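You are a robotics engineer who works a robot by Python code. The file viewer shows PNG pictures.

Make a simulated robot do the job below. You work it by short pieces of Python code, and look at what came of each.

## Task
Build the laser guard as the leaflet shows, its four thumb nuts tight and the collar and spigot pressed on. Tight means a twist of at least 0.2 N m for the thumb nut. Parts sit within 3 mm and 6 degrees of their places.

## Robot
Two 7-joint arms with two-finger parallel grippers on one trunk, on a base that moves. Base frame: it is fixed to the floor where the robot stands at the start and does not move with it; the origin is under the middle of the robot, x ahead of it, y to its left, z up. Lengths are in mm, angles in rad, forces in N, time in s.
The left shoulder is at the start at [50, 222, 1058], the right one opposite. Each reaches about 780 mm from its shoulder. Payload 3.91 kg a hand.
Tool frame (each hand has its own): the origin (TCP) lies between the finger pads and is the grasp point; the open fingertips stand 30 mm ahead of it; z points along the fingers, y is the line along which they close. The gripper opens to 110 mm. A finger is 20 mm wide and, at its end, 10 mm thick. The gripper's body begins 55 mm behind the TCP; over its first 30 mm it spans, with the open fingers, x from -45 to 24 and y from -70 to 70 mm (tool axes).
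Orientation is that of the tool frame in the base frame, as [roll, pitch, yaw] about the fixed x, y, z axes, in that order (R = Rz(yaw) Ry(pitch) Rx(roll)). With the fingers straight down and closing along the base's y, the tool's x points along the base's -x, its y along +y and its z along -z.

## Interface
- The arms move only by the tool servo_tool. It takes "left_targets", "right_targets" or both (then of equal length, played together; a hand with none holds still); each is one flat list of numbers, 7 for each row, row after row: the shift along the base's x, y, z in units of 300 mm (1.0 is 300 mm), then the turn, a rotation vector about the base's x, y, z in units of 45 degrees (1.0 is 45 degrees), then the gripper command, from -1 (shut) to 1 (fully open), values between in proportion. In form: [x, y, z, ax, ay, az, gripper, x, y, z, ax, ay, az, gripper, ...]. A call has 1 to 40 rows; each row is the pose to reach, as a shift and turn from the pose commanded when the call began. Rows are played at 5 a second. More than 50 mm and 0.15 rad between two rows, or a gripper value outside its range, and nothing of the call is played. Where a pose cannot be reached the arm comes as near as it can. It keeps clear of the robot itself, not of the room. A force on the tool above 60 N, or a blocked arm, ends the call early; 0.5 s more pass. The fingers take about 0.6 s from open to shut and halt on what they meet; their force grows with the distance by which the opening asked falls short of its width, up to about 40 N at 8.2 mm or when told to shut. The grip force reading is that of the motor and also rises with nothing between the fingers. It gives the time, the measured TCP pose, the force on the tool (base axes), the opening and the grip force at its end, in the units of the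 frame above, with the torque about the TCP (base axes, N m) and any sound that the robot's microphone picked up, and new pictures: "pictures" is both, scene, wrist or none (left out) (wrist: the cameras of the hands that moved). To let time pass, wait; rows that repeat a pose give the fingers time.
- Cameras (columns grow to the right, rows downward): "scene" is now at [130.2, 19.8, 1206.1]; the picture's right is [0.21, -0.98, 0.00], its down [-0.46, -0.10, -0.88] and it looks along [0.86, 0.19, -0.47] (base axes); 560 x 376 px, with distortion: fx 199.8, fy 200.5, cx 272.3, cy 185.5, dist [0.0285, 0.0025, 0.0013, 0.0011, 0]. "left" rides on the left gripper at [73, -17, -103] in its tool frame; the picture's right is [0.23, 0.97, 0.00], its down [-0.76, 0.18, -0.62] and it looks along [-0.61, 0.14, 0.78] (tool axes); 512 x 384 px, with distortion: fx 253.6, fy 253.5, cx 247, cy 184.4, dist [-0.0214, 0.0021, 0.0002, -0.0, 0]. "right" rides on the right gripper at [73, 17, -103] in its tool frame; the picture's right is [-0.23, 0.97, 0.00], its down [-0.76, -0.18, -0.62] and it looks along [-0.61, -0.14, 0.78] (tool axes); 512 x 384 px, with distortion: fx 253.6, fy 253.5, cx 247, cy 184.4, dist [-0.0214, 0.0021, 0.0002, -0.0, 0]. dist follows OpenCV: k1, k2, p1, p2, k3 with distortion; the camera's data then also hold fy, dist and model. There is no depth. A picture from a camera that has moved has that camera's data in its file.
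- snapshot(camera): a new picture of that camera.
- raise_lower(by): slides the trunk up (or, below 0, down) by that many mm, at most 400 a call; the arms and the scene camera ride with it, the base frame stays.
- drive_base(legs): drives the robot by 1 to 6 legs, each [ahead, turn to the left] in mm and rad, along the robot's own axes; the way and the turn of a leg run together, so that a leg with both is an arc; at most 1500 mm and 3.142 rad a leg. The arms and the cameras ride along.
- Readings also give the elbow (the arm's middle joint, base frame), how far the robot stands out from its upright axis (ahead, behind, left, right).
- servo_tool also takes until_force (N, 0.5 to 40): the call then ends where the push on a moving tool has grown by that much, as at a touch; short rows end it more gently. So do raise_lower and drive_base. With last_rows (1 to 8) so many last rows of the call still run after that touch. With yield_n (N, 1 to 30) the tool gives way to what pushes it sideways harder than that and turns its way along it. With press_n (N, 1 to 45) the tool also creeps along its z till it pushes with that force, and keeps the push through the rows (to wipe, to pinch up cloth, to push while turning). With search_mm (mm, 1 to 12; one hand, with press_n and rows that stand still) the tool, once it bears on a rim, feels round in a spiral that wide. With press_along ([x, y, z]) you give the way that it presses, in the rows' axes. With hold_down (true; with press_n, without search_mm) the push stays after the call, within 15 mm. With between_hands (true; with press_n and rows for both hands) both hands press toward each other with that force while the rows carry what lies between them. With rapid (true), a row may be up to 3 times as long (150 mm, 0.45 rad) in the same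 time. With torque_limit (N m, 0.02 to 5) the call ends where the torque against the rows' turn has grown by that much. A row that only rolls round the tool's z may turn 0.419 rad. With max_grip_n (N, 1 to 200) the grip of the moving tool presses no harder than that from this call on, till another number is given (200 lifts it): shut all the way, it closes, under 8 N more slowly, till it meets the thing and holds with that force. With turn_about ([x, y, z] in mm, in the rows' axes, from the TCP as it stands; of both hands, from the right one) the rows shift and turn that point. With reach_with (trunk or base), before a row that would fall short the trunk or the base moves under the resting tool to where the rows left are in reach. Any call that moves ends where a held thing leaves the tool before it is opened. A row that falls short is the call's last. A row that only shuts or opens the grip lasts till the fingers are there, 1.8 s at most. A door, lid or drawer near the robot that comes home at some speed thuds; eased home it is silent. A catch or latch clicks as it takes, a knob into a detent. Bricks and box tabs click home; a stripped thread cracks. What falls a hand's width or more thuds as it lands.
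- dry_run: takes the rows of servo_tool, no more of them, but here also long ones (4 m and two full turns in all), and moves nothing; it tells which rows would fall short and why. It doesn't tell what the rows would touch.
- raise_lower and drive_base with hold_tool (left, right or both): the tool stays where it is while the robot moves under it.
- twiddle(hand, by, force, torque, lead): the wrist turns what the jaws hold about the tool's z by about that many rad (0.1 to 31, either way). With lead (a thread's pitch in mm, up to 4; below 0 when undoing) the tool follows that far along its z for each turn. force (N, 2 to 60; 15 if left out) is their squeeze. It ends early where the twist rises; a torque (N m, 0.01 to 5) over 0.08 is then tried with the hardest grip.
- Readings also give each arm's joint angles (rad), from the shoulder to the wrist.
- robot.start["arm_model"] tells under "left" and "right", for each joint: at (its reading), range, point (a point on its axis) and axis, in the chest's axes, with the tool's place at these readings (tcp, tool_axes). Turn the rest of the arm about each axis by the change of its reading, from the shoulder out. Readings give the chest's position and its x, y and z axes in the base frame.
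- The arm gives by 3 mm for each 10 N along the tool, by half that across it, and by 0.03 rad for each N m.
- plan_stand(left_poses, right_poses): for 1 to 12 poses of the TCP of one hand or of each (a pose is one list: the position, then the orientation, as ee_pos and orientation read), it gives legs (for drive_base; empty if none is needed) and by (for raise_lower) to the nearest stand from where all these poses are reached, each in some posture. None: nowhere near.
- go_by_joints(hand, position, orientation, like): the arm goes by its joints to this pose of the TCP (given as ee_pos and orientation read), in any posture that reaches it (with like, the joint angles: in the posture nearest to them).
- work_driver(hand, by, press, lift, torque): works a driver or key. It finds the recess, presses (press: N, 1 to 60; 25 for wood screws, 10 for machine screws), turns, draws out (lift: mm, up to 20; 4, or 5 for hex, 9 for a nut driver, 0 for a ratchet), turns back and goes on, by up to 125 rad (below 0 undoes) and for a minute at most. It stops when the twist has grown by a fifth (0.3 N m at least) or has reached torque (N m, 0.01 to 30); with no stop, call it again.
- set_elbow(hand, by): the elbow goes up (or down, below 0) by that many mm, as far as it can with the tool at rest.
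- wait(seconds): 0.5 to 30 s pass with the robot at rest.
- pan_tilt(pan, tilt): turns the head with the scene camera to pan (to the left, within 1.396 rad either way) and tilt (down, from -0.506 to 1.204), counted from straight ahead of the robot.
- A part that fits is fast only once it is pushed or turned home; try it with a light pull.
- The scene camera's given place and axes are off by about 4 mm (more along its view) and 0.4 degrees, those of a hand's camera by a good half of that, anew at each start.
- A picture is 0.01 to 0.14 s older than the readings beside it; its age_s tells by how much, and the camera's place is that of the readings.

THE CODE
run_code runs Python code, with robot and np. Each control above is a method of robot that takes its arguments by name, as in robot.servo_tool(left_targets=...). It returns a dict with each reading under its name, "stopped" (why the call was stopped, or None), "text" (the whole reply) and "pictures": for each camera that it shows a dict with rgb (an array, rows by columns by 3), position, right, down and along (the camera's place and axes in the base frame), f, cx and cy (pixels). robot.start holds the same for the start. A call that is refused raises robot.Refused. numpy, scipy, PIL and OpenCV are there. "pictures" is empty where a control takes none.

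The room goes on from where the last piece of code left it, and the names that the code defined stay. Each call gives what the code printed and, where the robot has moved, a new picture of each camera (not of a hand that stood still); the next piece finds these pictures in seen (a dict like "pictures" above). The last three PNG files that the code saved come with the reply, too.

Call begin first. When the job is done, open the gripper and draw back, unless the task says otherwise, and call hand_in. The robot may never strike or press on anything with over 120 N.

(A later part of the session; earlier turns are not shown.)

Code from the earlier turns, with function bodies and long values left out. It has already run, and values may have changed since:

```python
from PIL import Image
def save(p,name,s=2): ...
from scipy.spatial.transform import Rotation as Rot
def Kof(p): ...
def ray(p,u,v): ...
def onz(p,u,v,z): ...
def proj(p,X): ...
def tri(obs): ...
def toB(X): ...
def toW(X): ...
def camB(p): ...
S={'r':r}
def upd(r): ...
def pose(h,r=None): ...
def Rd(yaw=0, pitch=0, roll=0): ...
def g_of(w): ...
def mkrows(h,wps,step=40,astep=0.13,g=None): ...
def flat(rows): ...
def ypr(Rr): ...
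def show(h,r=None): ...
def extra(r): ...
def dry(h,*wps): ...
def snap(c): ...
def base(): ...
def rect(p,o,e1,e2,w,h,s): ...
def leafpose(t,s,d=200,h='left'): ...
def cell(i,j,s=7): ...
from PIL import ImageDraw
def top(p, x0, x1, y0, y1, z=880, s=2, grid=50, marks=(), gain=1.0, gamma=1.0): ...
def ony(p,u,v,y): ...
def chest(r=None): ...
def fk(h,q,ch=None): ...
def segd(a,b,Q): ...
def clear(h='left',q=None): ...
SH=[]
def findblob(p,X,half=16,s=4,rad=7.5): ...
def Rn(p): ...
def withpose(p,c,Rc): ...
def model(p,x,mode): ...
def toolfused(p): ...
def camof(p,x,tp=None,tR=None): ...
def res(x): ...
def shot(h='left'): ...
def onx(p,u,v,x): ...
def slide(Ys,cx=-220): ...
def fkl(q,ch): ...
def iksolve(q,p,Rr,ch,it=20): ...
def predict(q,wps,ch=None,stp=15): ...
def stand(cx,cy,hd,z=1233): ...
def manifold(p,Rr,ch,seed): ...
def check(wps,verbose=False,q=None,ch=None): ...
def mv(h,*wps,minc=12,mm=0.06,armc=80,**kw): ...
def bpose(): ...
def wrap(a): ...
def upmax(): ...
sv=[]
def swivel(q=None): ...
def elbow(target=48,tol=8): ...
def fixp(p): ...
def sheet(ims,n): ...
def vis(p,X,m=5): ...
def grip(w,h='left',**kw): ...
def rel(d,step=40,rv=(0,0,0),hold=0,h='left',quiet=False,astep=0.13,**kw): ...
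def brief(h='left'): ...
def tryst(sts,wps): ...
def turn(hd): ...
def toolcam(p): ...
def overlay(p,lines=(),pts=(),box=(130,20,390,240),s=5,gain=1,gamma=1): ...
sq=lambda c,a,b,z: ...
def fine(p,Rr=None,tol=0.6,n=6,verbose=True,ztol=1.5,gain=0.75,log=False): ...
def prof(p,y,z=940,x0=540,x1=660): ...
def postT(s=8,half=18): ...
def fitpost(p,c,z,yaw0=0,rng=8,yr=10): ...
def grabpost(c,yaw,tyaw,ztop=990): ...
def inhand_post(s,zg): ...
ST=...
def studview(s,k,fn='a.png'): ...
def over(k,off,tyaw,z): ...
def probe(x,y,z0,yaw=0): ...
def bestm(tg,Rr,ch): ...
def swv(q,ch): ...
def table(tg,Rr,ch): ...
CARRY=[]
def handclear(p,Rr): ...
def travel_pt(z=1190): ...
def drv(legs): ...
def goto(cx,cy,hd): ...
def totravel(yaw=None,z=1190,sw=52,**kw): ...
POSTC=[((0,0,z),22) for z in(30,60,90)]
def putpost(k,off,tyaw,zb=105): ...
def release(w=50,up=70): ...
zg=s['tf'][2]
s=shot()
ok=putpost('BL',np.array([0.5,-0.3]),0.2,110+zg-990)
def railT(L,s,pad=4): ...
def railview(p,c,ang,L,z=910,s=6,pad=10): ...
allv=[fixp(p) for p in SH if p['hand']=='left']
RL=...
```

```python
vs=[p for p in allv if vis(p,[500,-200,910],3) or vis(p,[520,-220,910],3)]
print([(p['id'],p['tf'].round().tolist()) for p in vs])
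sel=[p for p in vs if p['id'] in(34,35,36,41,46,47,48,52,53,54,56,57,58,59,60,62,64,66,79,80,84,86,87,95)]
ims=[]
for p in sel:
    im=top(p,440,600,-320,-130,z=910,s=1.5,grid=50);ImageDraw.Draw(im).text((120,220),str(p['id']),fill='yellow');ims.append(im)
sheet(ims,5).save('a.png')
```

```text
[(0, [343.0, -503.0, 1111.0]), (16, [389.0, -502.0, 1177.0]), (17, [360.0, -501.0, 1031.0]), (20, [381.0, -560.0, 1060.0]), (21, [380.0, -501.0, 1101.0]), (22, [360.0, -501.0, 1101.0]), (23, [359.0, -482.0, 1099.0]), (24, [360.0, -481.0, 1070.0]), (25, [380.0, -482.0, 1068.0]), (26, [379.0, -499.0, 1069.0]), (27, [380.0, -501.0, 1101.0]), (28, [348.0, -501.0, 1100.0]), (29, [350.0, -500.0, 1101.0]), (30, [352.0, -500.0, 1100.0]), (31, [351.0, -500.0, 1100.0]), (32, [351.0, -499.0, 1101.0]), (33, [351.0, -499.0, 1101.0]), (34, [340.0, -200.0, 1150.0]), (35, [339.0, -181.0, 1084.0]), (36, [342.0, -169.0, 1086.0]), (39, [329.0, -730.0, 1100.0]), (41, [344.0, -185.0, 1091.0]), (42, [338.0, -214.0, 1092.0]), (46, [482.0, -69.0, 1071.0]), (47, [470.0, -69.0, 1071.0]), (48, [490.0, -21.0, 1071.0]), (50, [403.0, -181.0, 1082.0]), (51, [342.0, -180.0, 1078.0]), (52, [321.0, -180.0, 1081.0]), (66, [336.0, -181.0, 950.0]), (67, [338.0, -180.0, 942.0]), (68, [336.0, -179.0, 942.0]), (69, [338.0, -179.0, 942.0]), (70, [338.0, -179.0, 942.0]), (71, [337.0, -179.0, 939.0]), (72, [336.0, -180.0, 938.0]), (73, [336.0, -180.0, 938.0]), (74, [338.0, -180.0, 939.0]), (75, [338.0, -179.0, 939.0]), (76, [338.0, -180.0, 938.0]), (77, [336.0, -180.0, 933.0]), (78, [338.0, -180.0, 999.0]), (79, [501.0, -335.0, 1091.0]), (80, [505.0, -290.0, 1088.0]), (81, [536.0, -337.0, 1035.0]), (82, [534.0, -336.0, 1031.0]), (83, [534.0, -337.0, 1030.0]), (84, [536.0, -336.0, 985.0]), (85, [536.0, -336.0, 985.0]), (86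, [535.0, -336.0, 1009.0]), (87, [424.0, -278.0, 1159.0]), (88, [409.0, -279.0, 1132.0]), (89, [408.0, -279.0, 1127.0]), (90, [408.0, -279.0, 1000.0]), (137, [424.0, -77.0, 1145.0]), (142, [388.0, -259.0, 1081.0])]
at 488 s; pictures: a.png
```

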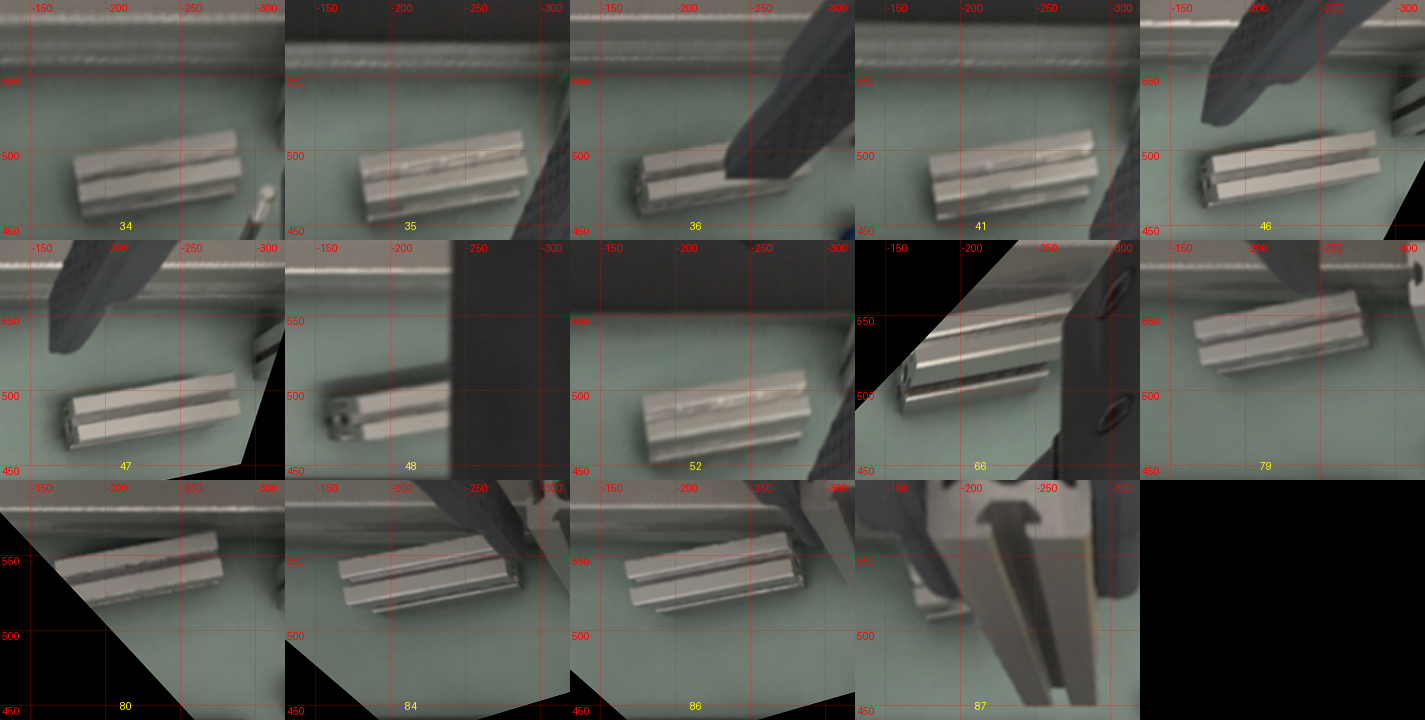

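```python
mv('left',([330,-110,1130],Rd(-130)),quiet=True)
totravel(-90)
goto(-222,-205,-88)
mv('left',([500,-215,1110],Rd(-79)),quiet=True,g=g_of(60));elbow(45,5)
mv('left',([533,-200,1010],Rd(-79)),hold=2,step=30)
s=shot()
railview(s,(541,-219),-79,109,s=8).save('a.png')
top(s,480,640,-300,-130,z=925,s=6,grid=10).save('b.png')
```

```text
elbow 45 -> 51 [-0.03  2.19 -0.36  1.28  2.28 -1.43 -0.9 ]
base [-219.4 -206.5    0. ] -87.73 chest z 1241.0 [-483.0, 0.0] [382.0, 293.0, 668.0, 528.0]
left p [ 535.6 -200.6 1009.2] ypr [-78.8  -0.1   0. ] F [0.2 0.2 0.4] T [ 0.02  0.04 -0.01] op 59.6 gf 0.1 elb [ 275. -145. 1310.] q [ 0.87  2.02 -1.76  0.98  2.35 -1.12 -1.11] stop None
   clr {'up': 132, 'fore': 195, 'hand': 349, 'cam': 337} 274
at 502 s; pictures: scene, right, left, a.png, b.png
```

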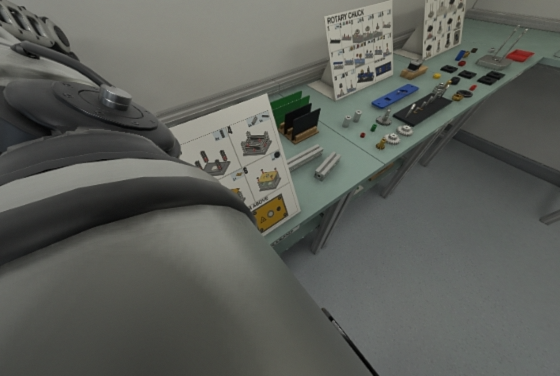

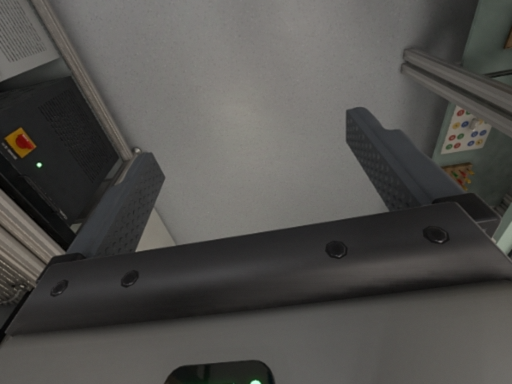

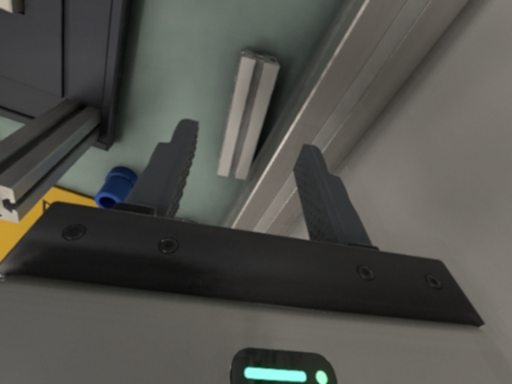

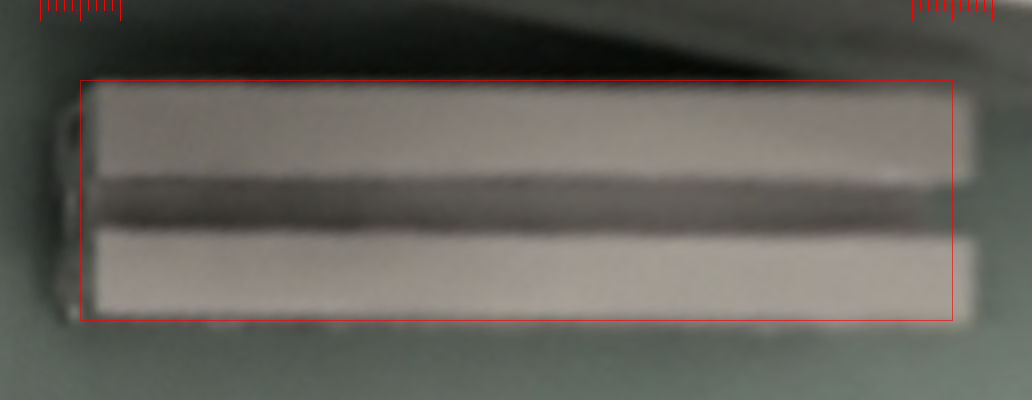

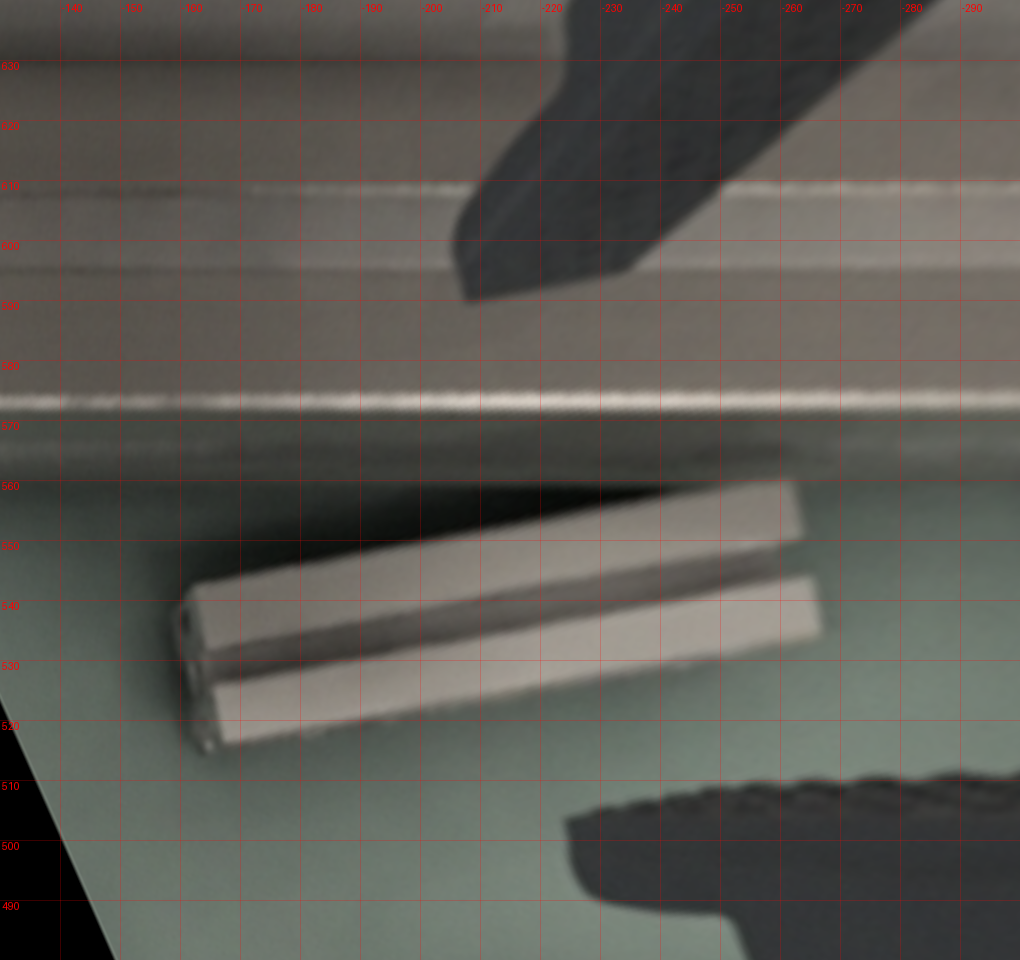

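```python
def gdown(z,step=4,f=4):
    dz=z-pose('left')[0][2]; r=rel([0,0,dz],step=step,until_force=f,quiet=True)
    if r['stopped']: brief()
    return not r['stopped']
grip(38)
mv('left',([533,-184,965],Rd(-79.3)),step=20,quiet=True)
s=fine([533,-184,960],Rd(-79.3),tol=0.8)
print(check([([533,-184,925],None)]))
assert gdown(926,3)
grip(0,max_grip_n=40)
rel([0,0,4],hold=1)
r=rel([-45,-5,0],step=5,until_force=5)
rel([0,0,-8],step=1,until_force=3)
grip(46)
rel([0,0,60],step=15,hold=2)
s=shot()
railview(s,(496,-226.5),-79.3,109,s=8).save('a.png')
```

```text
grip op 37.9 gf 0.1 F [ 0.1 -0.3 -0.4]  
fine [ 532.8 -184.5  960.5] [-79.43  -0.17   0.  ] after 2
{'margin': 0.34, 'joint': 5, 'err': np.float64(0.0), 'up': 109, 'fore': 170, 'q': [1.08, 1.89, -2.18, 0.88, 2.52, -0.95, -1.24], 'elb': [290.0, -160.0, 1269.0]}
grip op 29.2 gf 39.7 F [-0.2  0.5 -0.3]  
 p [ 533.4 -184.6  929.7] ypr [-79.3  -0.3   0.1] F [-0.5  0.5 -1.3] T [ 0.07 -0.   -0.01] op 29.2 |  
 p [ 487.5 -188.9  928.3] ypr [-79.4   0.3  -0. ] F [-0.3 -0.5 -1.2] T [ 0.02  0.03 -0.04] op 29.2 |  
 p [ 487.8 -189.   925.7] ypr [-79.5   0.3  -0. ] F [ 0.4  0.5 -2.2] T [ 0.07  0.01 -0.01] op 29.2 | stopped in row 7 (left hand): the force on the tool changed by as much as was asked; the commanded pose now lies on the row's line, as far along as the tool got 
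grip op 46.4 gf 0.0 F [-0.2 -0.2 -0.6]  
 p [ 488.8 -190.3  985.8] ypr [-79.5   0.3  -0. ] F [-0.4  0.3 -0.8] T [-0.02  0.    0.02] op 46.4 |
at 516 s; pictures: scene, left, a.png
```

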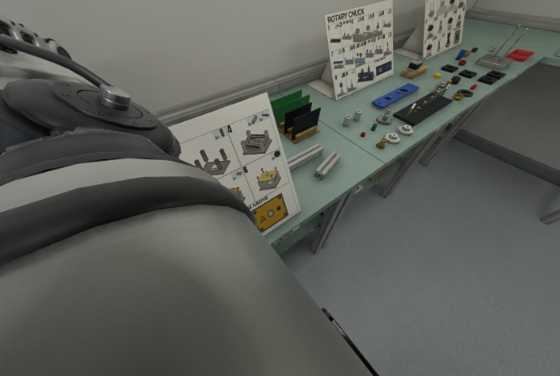

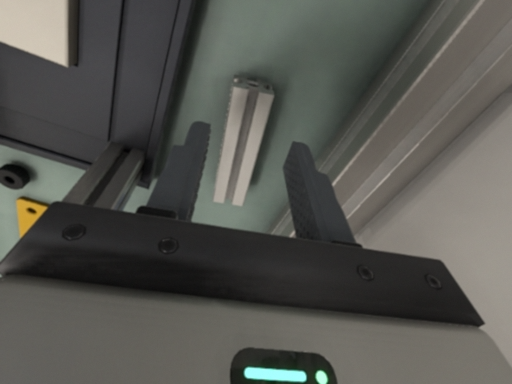

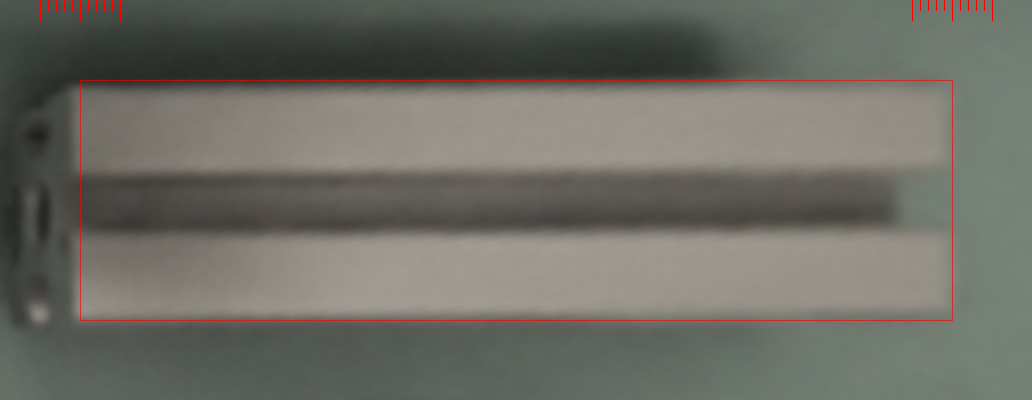

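```python
def grabrail(c,tyaw,zg=927,op=42):
    if abs(S['r']['left_opening']-op)>3: grip(op)
    mv('left',([c[0],c[1],965],Rd(tyaw)),step=20,quiet=True)
    s=fine([c[0],c[1],960],Rd(tyaw),tol=0.8)
    d=check([([c[0],c[1],zg],None)]); print(d); assert d['margin']>0.06 and min(d['up'],d['fore'])>78
    assert gdown(zg,3)
    s=fine([c[0],c[1],zg],Rd(tyaw),tol=1.0,n=2,ztol=1)
    grip(0,max_grip_n=40)
    s0=shot()
    rel([0,0,20],step=7,hold=1)
    return shot(),s0
def inhand_rail(s,zg,L,fn='a.png'):
    tc=toolcam(s); zt=zg-910
    im=Image.fromarray(rect(tc,[70,-25,zt],[-1,0,0],[0,1,0],140,50,10)); d=ImageDraw.Draw(im,'RGBA')
    for x in range(-70,71):
        d.line([((70-x)*10,0),((70-x)*10,30 if x%5==0 else 12)],fill='red')
        if x%10==0: d.text(((70-x)*10,32),str(x),fill='yellow'); d.line([((70-x)*10,0),((70-x)*10,500)],fill=(255,0,0,50))
    for y in(-15,0,15): d.line([(0,(25+y)*10),(1400,(25+y)*10)],fill=(255,0,0,100))
    im.save(fn)
s,s0=grabrail((495.7,-225.7),-79.3)
zg=s0['tf'][2];print(s0['tf'],ypr(s0['Rf']))
inhand_rail(s,zg,109)
```

```text
grip op 42.5 gf 0.0 F [-0.1 -0.5  0.3]  
fine [ 495.8 -225.9  959.4] [-79.16  -0.14  -0.17] after 2
{'margin': 0.53, 'joint': 5, 'err': np.float64(0.0), 'up': 121, 'fore': 182, 'q': [0.92, 1.97, -1.93, 1.18, 2.33, -0.87, -0.98], 'elb': [280.0, -150.0, 1293.0]}
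fine [ 495.4 -226.3  927. ] [-79.12  -0.08  -0.17] after 1
grip op 29.3 gf 40.0 F [-0.3  0.4 -1. ]  
 p [ 493.6 -225.8  946.9] ypr [-79.1   0.2   0.1] F [ 0.4 -0.  -2.3] T [0.02 0.03 0.01] op 29.3 |  
[ 494.93899609 -225.97171414  927.52424211] [-7.91122953e+01  1.70741012e-01 -9.50451918e-03]
at 525 s; pictures: scene, left, a.png
```

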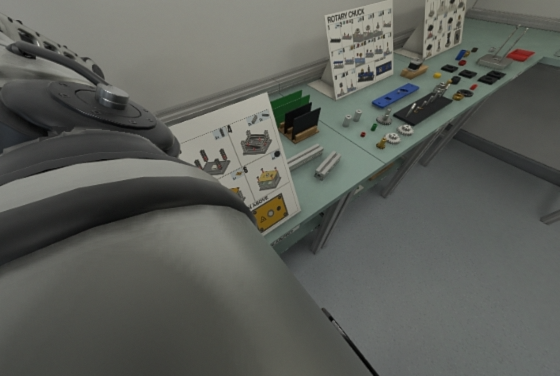

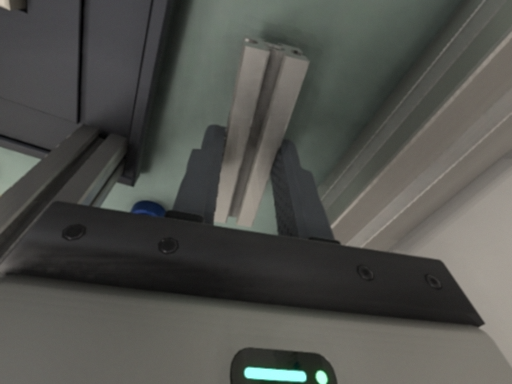

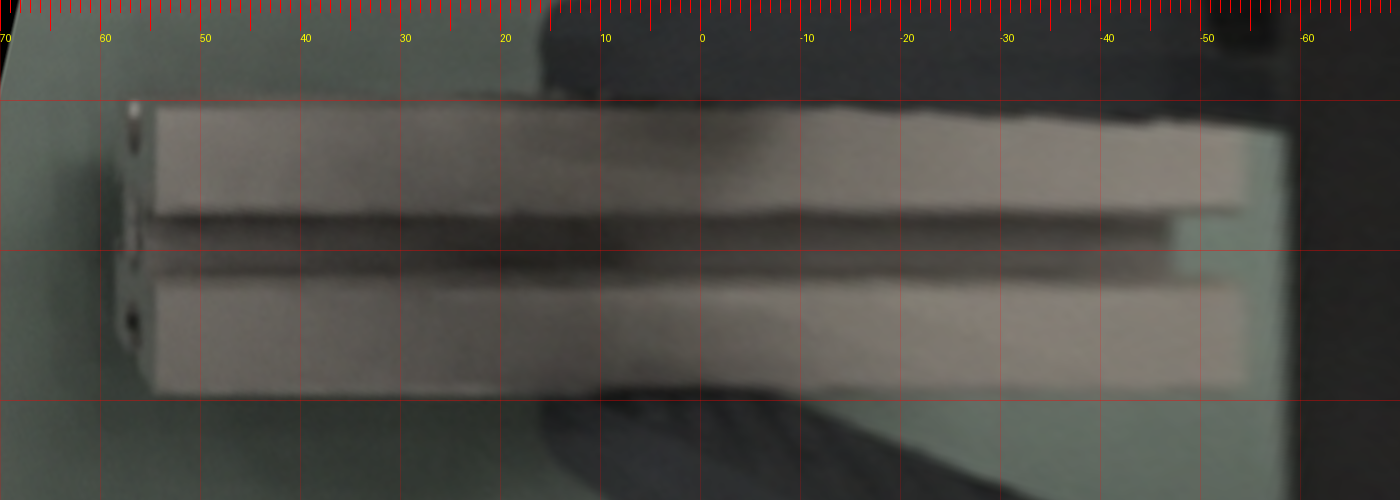

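```python
ST['BL']=np.array([406.2,-79.7]);ST['BR']=np.array([406.9,-279.7])
def railpose(kA,tyaw,L,zb,xo,gap,zc,th):
    Rr=Rd(tyaw,th); e=np.array([np.cos(np.radians(tyaw)),np.sin(np.radians(tyaw))]); ct=np.array([L/2+xo,0,zb])
    return np.r_[ST[kA]+e*(15+gap),zc]-Rr@ct,Rr,np.r_[e,0],ct
def rail_hover(kA,tyaw,L,zb,xo=0):
    th=np.degrees(6/L)
    tp,Rr,e,ct=railpose(kA,tyaw,L,zb,xo,3,1012,th)
    mv('left',(tp+[0,0,20],Rr),step=30,quiet=True)
    d=check([(tp,Rr),(tp-[0,0,118],Rd(tyaw))]); print(d,[round(handclear(tp-[0,0,z],Rr)) for z in(0,40,80,118)]); assert d['margin']>0.06 and min(d['up'],d['fore'])>80
    rel([0,0,-18],step=5,until_force=4,quiet=True); assert not S['r']['stopped']
    s=fine(tp,Rr,tol=0.7)
    r=rel([0,0,1002-(s['tf']+s['Rf']@ct)[2]],step=1.5,until_force=3); assert not r['stopped']
    s=shot(); print('low corner',(s['tf']+s['Rf']@ct).round(1)); return s,e,ct
mv('left',([494,-226,1085],None),step=30,quiet=True)
CARRY[:]=[((x,0,32),22) for x in(-40,0,40)]
totravel(-20)
goto(-255,-88,-68)
mv('left',([338,-279.8,1100],Rd(0.2)),quiet=True);elbow(55,6)
zb=zg-880
s,e,ct=rail_hover('FR',0.1,109,zb)
overlay(s,[],box=(170,0,370,235),s=5,gain=1.1,gamma=0.9).save('a.png')
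```

```text
elbow 44 -> 52 [-0.05  2.18 -0.34  1.25  2.28 -1.45  0.72]
base [-253.9  -82.8    0. ] -68.08 chest z 1237.5 [-480.0, 3.0] [389.0, 293.0, 659.0, 527.0]
elbow 43 -> 55 [-0.38  2.12  0.07  1.6   2.1  -1.23  1.25]
{'margin': 0.25, 'joint': 1, 'err': np.float64(0.0), 'up': 145, 'fore': 146, 'q': [-0.9, 2.1, 0.19, 1.54, 2.03, -0.85, 1.28], 'elb': [255.0, -72.0, 1318.0]} [56, 59, 76, 95]
fine [ 336.8 -279.1 1063.2] [0.06 2.97 0.21] after 4
 p [ 335.7 -279.5 1052.7] ypr [0.2 2.9 0.2] F [-0.4  1.1 -2. ] T [ 0.01 -0.02  0.04] op 29.3 |  
low corner [ 284.2 -279.8 1002.2]
at 543 s; pictures: scene, right, left, a.png
```

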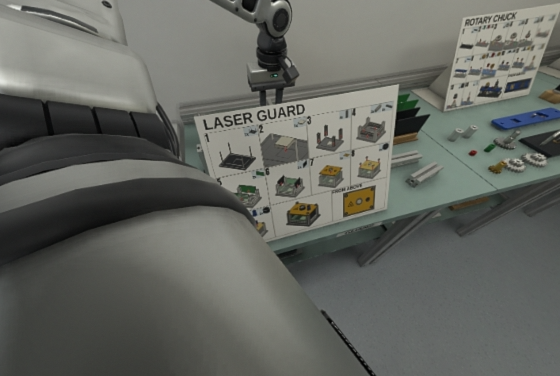

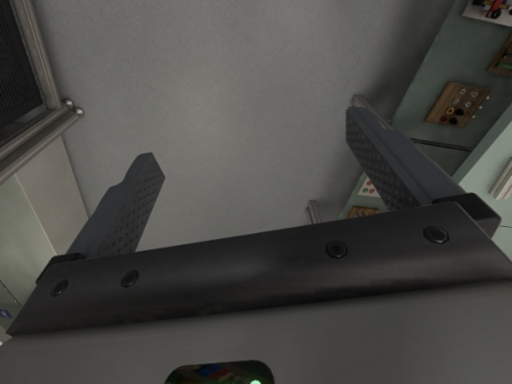

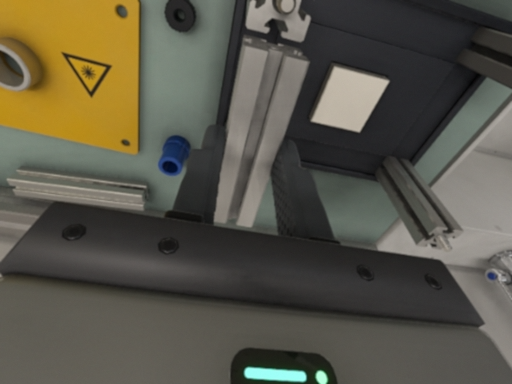

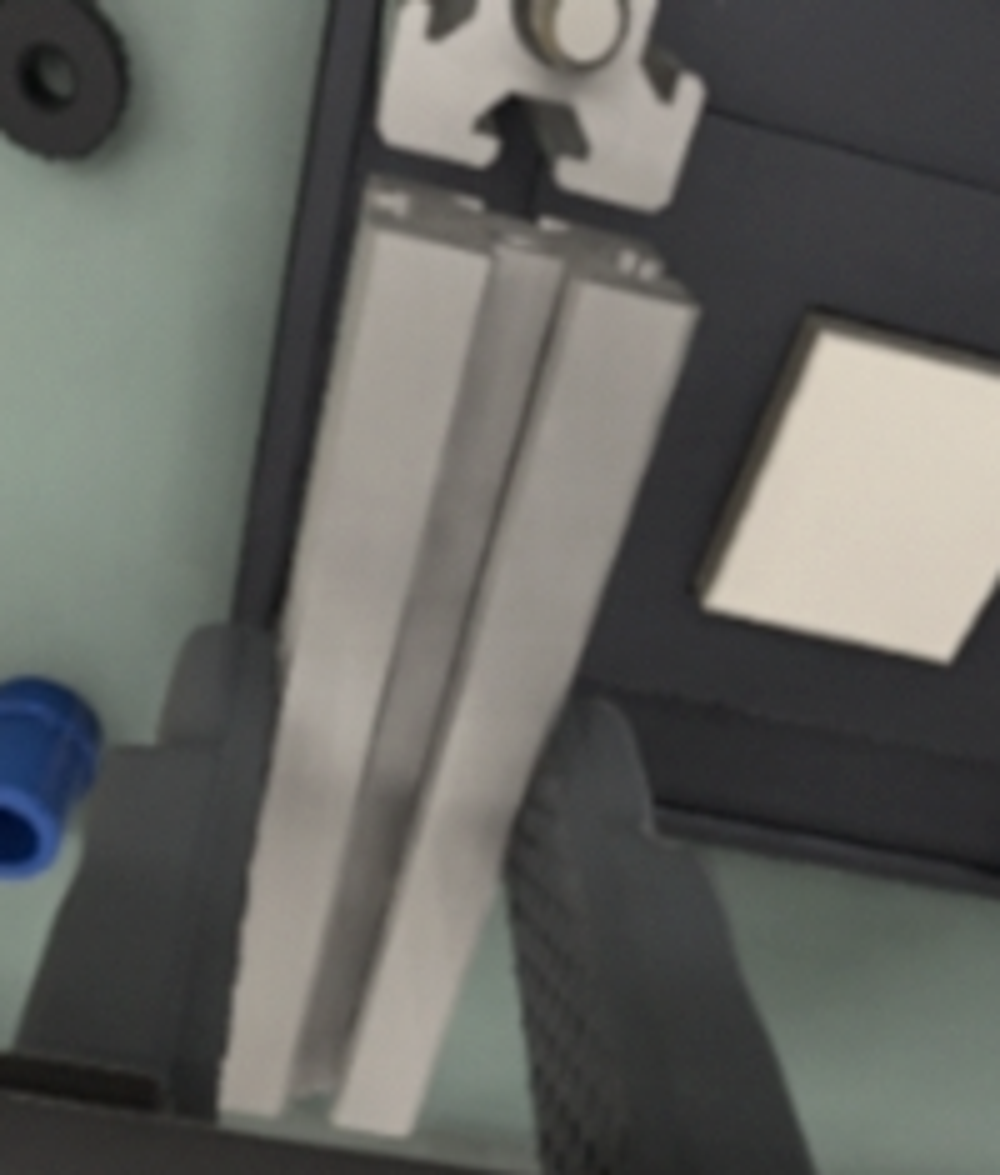

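```python
def rail_touch(e,ct):
    r=rel(-e*7,step=0.4,until_force=2.5); s=shot(); print('low corner',(s['tf']+s['Rf']@ct).round(1)); return s
def rail_level(s,e,ct,tyaw,back=0.3):
    Rn_=Rd(tyaw); rv=Rot.from_matrix(Rn_@s['Rf'].T).as_rotvec(); d=s['Rf']@ct-Rn_@ct+e*back
    r=rel(d,rv=rv,step=0.4,astep=0.005,until_force=4,hold=1); s=shot(); print('low corner',(s['tf']+s['Rf']@ct).round(1),ypr(s['Rf']).round(2)); return s
s=rail_touch(e,ct)
s=rail_level(s,e,ct,0.1)
if not S['r']['stopped']:
    r=rel([0,0,-15],step=1.5,until_force=5)
```

```text
p [ 332.3 -279.4 1053.6] ypr [0.2 2.9 0.2] F [ 1.7  0.6 -1.4] T [ 0.01 -0.04  0.02] op 29.3 | stopped in row 17 (left hand): the force on the tool changed by as much as was asked; the commanded pose now lies on the row's line, as far along as the tool got 
low corner [ 280.4 -279.6 1002.6]
 p [ 334.8 -280.6 1049.9] ypr [ 0.   0.3 -0. ] F [ 0.6  0.4 -1.6] T [-0.02 -0.06 -0.02] op 29.3 |  
low corner [ 280.9 -280.8 1002.2] [0.07 0.33 0.01]
 p [ 334.6 -280.  1034.3] ypr [-0.   0.3  0.1] F [ 0.6  0.  -1.2] T [ 0.01  0.03 -0.04] op 29.3 |
at 552 s; pictures: scene, left
```

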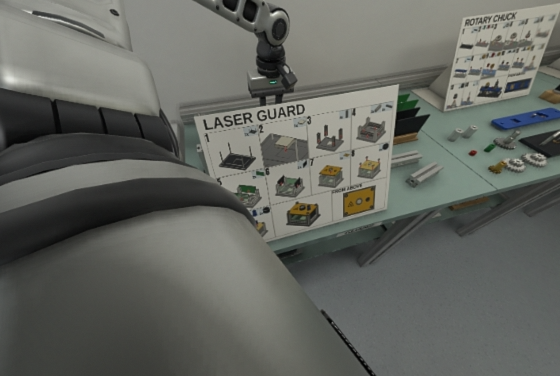

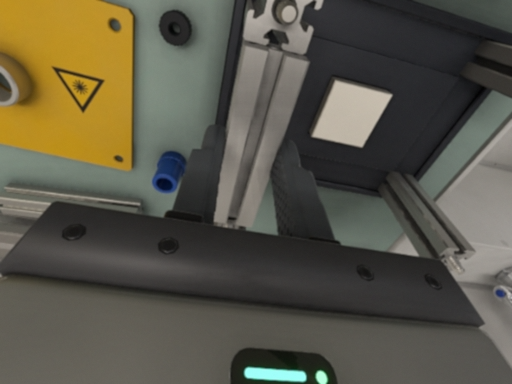

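```python
def rail_down(cen,tyaw,zb,e):
    s=shot(); d=np.r_[cen-(s['tf']+s['Rf']@[0,0,zb])[:2],0]; d=d-e*(d@e)+e*np.clip(d@e,-0.7,0.7)
    r=rel(d+[0,0,906+zb-s['tf'][2]],step=4,until_force=7)
    if r['stopped']: return False
    for i in range(3):
        s=shot(); d=np.r_[cen-(s['tf']+s['Rf']@[0,0,zb])[:2],0]; d=d-e*(d@e); er=Rot.from_matrix(Rd(tyaw)@s['Rf'].T).as_rotvec()
        if np.linalg.norm(d)<0.6 and np.abs(er).max()<0.006: break
        rel(d*0.8,rv=er*0.6,hold=1,quiet=True)
    r=rel([0,0,-16],step=1,until_force=6)
    s=shot(); b=s['tf']+s['Rf']@[0,0,zb]; print('bottom centre',b.round(1),ypr(s['Rf']).round(2),clear())
    return abs(b[2]-895)<1.8
ok=rail_down((ST['FR']+ST['BR'])/2,0.1,zb,e);print(ok)
```

```text
p [ 337.2 -279.5  952.2] ypr [-0.   0.3 -0. ] F [-0.   0.1 -1.6] T [-0.03 -0.   -0.01] op 29.3 |  
 p [ 336.4 -280.8  943.2] ypr [-0.   0.2 -0. ] F [0.5 0.5 0.3] T [-0.04  0.06  0.05] op 29.3 | stopped in row 14 (left hand): the force on the tool changed by as much as was asked; the commanded pose now lies on the row's line, as far along as the tool got 
bottom centre [ 335.5 -280.1  895.9] [0.03 0.2  0.03] {'up': 143, 'fore': 146, 'hand': 167, 'cam': 132}
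True
at 560 s; pictures: scene, left
```

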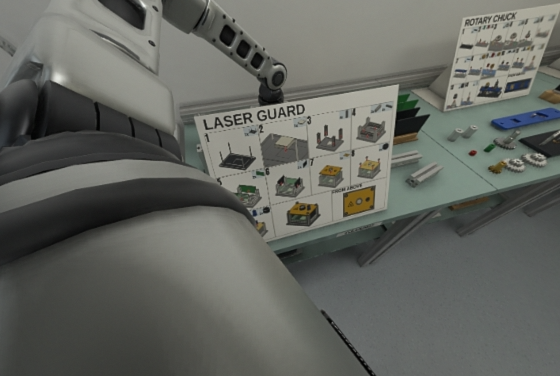

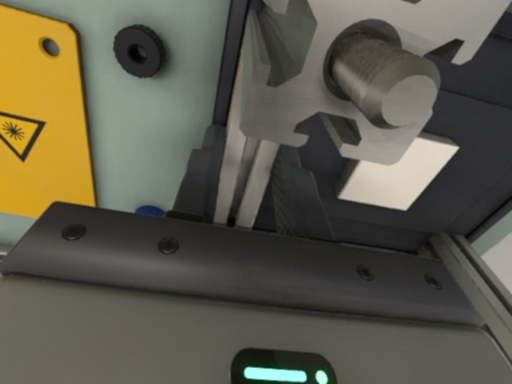

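```python
release(44,130)
s=shot()
mv('left',([320,-270,1090],None),hold=2,quiet=True);s=shot()
railview(s,(336.5,-279.8),0,109,z=925,s=8).save('a.png')
elbow(55)
totravel(-70)
goto(-222,-380,-88)
mv('left',([500,-466,1110],Rd(-87)),quiet=True,g=g_of(60));elbow(45,5)
mv('left',([528,-450,1040],Rd(-87)),hold=2,step=30)
s=shot()
railview(s,(535,-467.5),-87.2,169,s=7).save('b.png')
```

```text
grip op 44.6 gf 0.2 F [-0.2  0.5  0.4]  
elbow 81 -> 52 [-0.05  2.18 -0.34  1.25  2.27 -1.45 -0.49]
base [-221.3 -374.     0. ] -88.25 chest z 1237.6 [-480.0, 2.0] [381.0, 293.0, 667.0, 528.0]
elbow 50 -> 46 [ 0.54  2.17 -1.24  1.2   2.3  -1.28 -0.97]
left p [ 528.6 -447.3 1037.6] ypr [-86.9   0.1   0.3] F [-0.8  0.7 -0.4] T [-0.01 -0.01  0.  ] op 60.1 gf 0.2 elb [ 277. -345. 1326.] q [ 0.63  2.   -1.43  1.04  2.3  -1.17 -1.07] stop None
   clr {'up': 137, 'fore': 209, 'hand': 355, 'cam': 338} 278
at 576 s; pictures: scene, right, left, a.png, b.png
```

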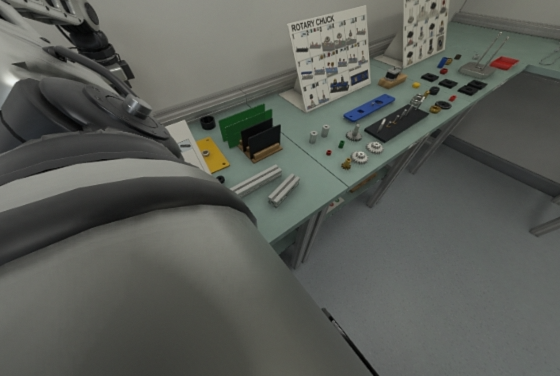

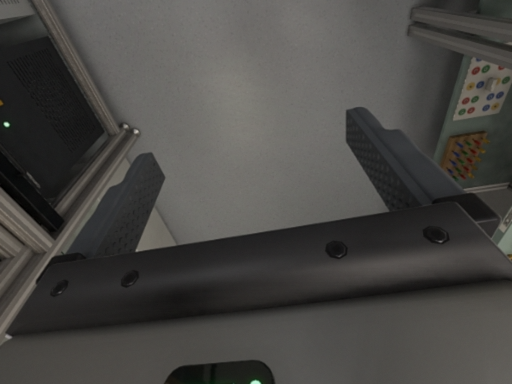

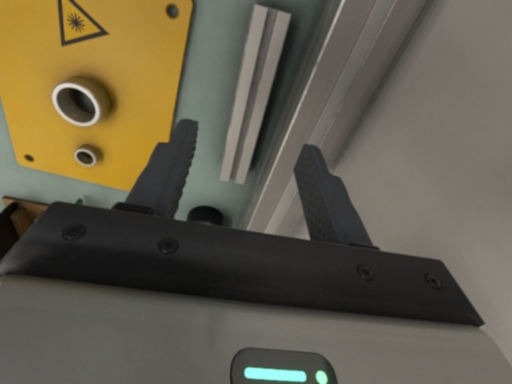

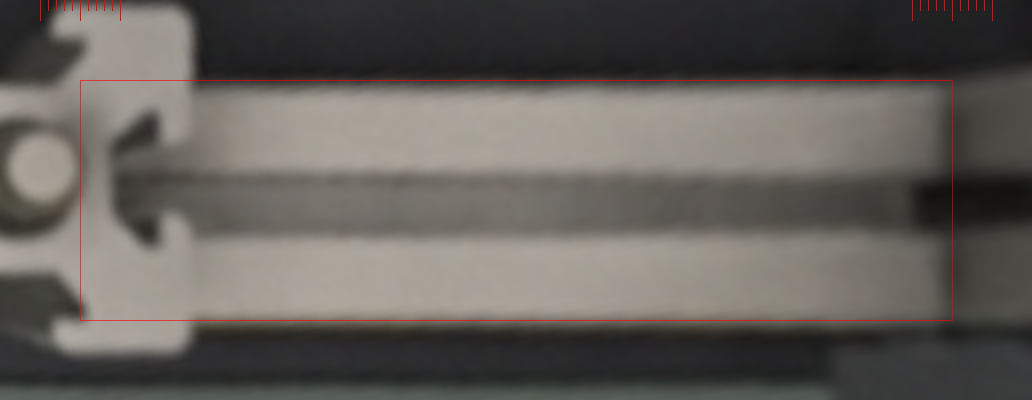

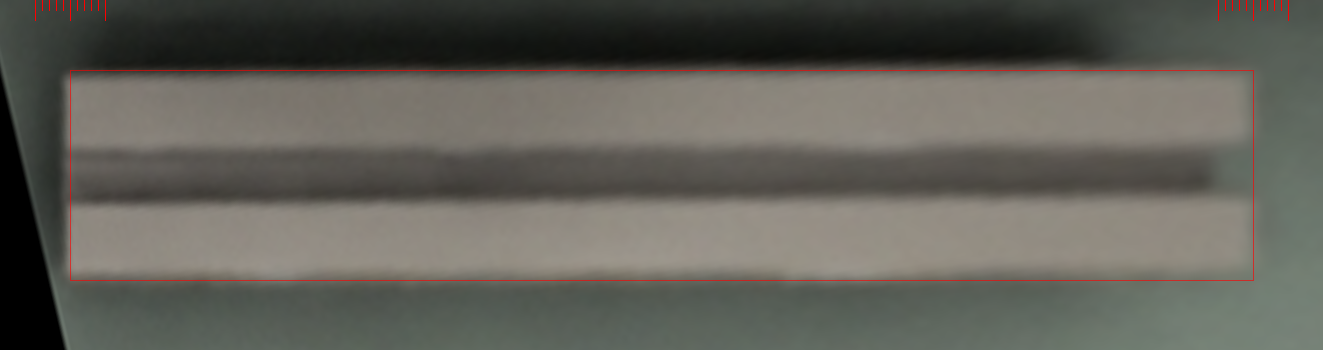

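```python
s,s0=grabrail((534.8,-466.9),-86.8,zg=926,op=38)
zg=s0['tf'][2];print(s0['tf'],ypr(s0['Rf']))
xo=float((np.array([535.3,-466.9])-s0['tf'][:2])@s0['Rf'][:2,0]);print('xo',xo)
```

```text
grip op 38.4 gf 0.0 F [ 0.  -1.3  0.1]  
fine [ 534.4 -467.3  959.4] [-86.89   0.    -0.36] after 2
{'margin': 0.43, 'joint': 5, 'err': np.float64(0.0), 'up': 101, 'fore': 169, 'q': [0.69, 1.73, -1.67, 0.85, 2.43, -1.01, -1.14], 'elb': [298.0, -385.0, 1258.0]}
fine [ 534.9 -467.4  926.7] [-8.685e+01 -5.000e-02 -2.700e-01] after 1
grip op 29.9 gf 39.6 F [-0.1 -0.4  0. ]  
 p [ 534.2 -467.9  946.8] ypr [-86.9  -0.1  -0.3] F [-0.7 -0.2 -1.9] T [ 0.02  0.02 -0.02] op 29.9 |  
[ 534.99150716 -467.36508532  926.81140445] [-8.68343439e+01 -3.85173885e-02 -2.94944796e-01]
xo 0.44733961086259433
at 584 s; pictures: scene, left
```

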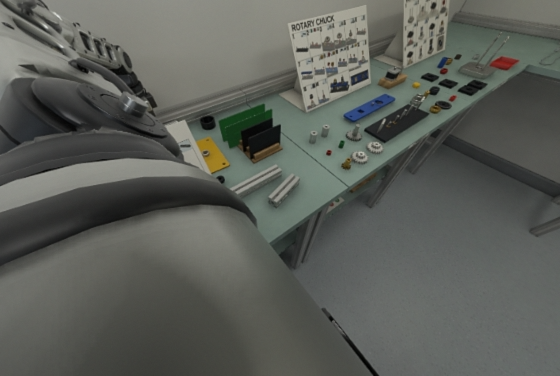

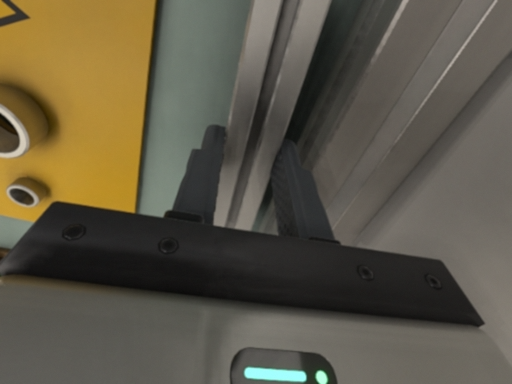

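```python
mv('left',([530,-467,1085],None),step=30,quiet=True)
CARRY[:]=[((x,0,32),22) for x in(-70,-35,0,35,70)]
totravel(-100)
goto(-255,-88,-72)
mv('left',([406.5,-182,1110],Rd(-89.8)),quiet=True);elbow(50,6)
zb=zg-880
s,e,ct=rail_hover('BL',-89.8,169,zb,xo)
s=rail_touch(e,ct)
assert S['r']['stopped']
s=rail_level(s,e,ct,-89.8)
if not S['r']['stopped']:
    r=rel([0,0,-15],step=1.5,until_force=5)
```

```text
base [-256.3  -89.7    0. ] -72.55 chest z 1238.6 [-480.0, 2.0] [381.0, 293.0, 668.0, 527.0]
{'margin': 0.55, 'joint': 2, 'err': np.float64(0.0), 'up': 144, 'fore': 166, 'q': [0.1, 1.77, -0.72, 1.46, 1.89, -0.99, -0.6], 'elb': [253.0, 10.0, 1286.0]} [154, 160, 143, 127]
fine [ 406.2 -181.6 1061. ] [-89.9    2.03   0.17] after 5
 p [ 405.9 -180.2 1050.9] ypr [-89.9   2.1   0.1] F [-0.2  0.8 -2.4] T [-0.01  0.04 -0.02] op 29.9 |  
low corner [ 406.7  -97.7 1001.7]
 p [ 406.  -175.2 1052.9] ypr [-89.8   1.9   0.1] F [ 0.  -0.6 -2.3] T [0.03 0.02 0.03] op 29.9 | stopped in row 18 (left hand): the force on the tool changed by as much as was asked; the commanded pose now lies on the row's line, as far along as the tool got 
low corner [ 406.   -92.3 1003.6]
 p [ 408.  -176.7 1049.8] ypr [-89.9   0.3  -0.1] F [-0.5 -0.7 -2.8] T [-0.02  0.03 -0.01] op 29.9 |  
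low corner [ 407.6  -92.6 1003.5] [-89.86   0.26  -0.11]
 p [ 407.3 -176.3 1035.6] ypr [-89.9   0.3  -0.1] F [-0.3  0.3 -3.4] T [-0.   -0.04  0.  ] op 29.9 |
at 610 s; pictures: scene, right, left
```

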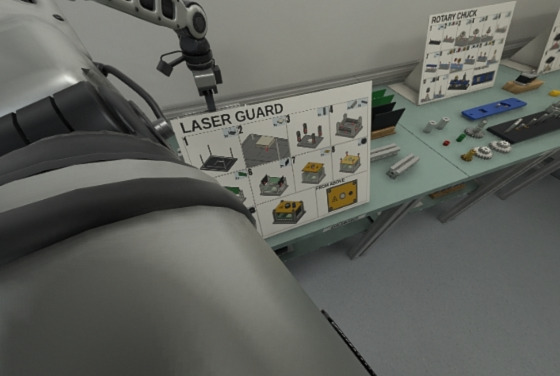

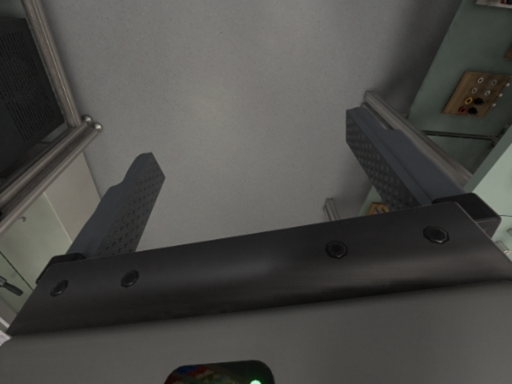

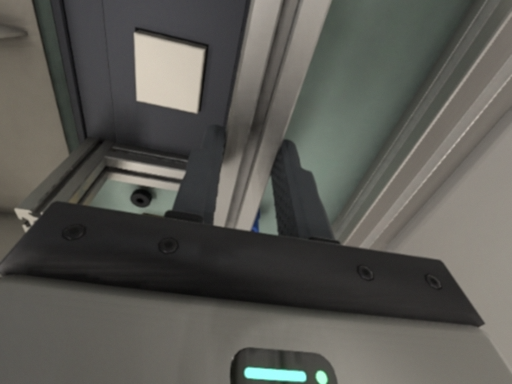

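```python
ok=rail_down((ST['BL']+ST['BR'])/2,-89.8,zb,e);print(ok)
if ok:
    release(44,140)
    s=shot();railview(s,(406.5,-179.7),-89.8,169,z=925,s=7).save('a.png')
    elbow(52)
    totravel(-90)
    goto(-310,-330,-95)
    elbow(55)
    mv('left',([175,-650,1110],Rd(-90)),quiet=True,g=g_of(60));elbow(48,5)
    s=shot();railview(s,(169.3,-637.3),-90,169,s=7).save('b.png')
    for z in(1050,965,927): table([169.3,-637.3,z],Rd(-90),chest()); print(handclear(np.array([169.3,-637.3,z]),Rd(-90)),handclear(np.array([169.3,-637.3,z]),Rd(90)))
```

```text
p [ 407.1 -177.9  951.5] ypr [-89.9   0.3  -0.1] F [ 0.6  0.8 -3. ] T [0.   0.   0.01] op 29.9 |  
 p [ 405.6 -178.3  946.9] ypr [-89.4  -0.2   0.1] F [-0.4 -0.1 -1.9] T [-0.05  0.01 -0.03] op 29.9 | stopped in row 11 (left hand): the force on the tool changed by as much as was asked; the commanded pose now lies on the row's line, as far along as the tool got 
bottom centre [ 405.7 -178.4  900. ] [-89.39  -0.17   0.1 ] {'up': 146, 'fore': 167, 'hand': 204, 'cam': 238}
False
at 619 s; pictures: scene, left
```

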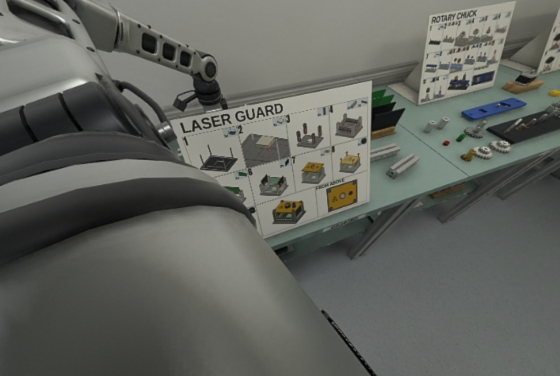

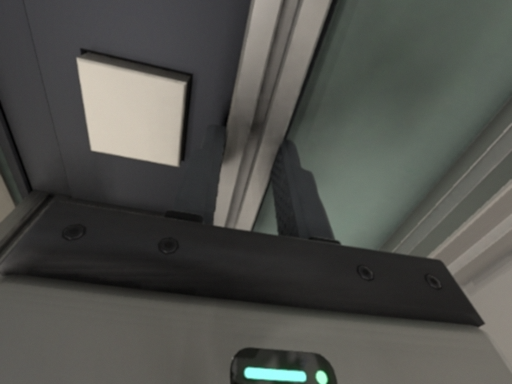

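```python
s=shot()
top(s,370,440,-270,-110,z=900,s=8,grid=5,gain=1.5,gamma=0.6).save('a.png')
top(sv[4],370,440,-300,-60,z=900,s=6,grid=5,gain=2,gamma=0.8).save('b.png')
```

```text
at 619 s; pictures: a.png, b.png
```

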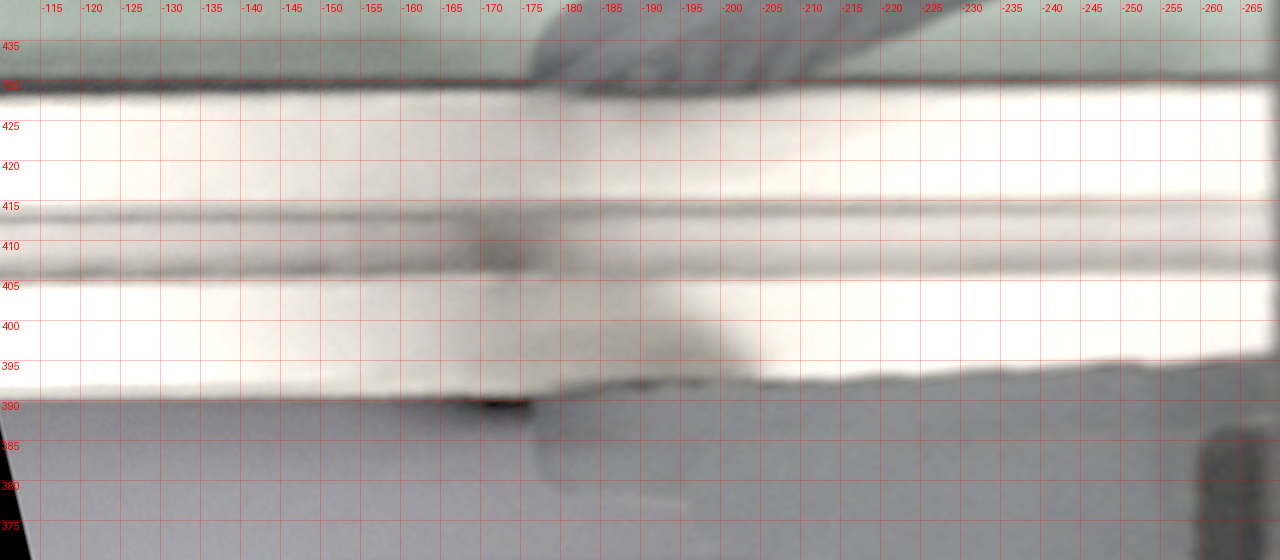

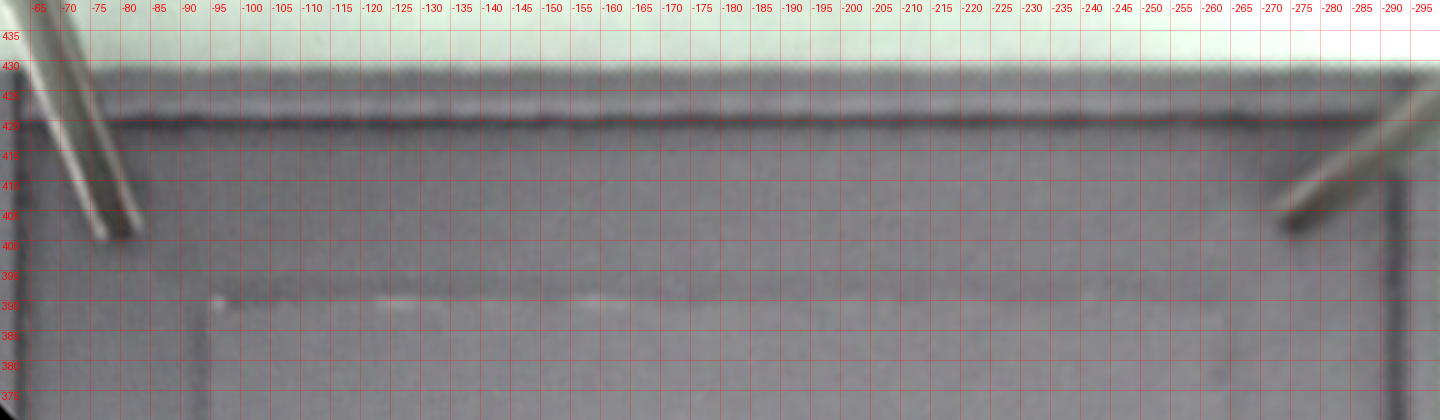

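```python
rel([0,0,2],hold=1,quiet=True)
rel([1.6,0,0],rv=[0,0,np.radians(-0.45)],hold=2)
r=rel([0,0,-12],step=1,until_force=6)
s=shot(); b=s['tf']+s['Rf']@[0,0,zb]; print('bottom centre',b.round(1),ypr(s['Rf']).round(2))
```

```text
p [ 407.1 -177.   946.1] ypr [-89.8  -0.2  -0. ] F [ 0.   0.  -2.4] T [ 0.03  0.   -0.01] op 29.9 |  
 p [ 407.  -177.1  941.6] ypr [-89.8  -0.2  -0. ] F [-1.2  0.2 -2. ] T [-0.06  0.01 -0.01] op 29.9 | stopped in row 10 (left hand): the force on the tool changed by as much as was asked; the commanded pose now lies on the row's line, as far along as the tool got 
bottom centre [ 407.6 -177.7  895. ] [-8.987e+01 -2.100e-01 -1.000e-02]
at 623 s; pictures: scene, left
```

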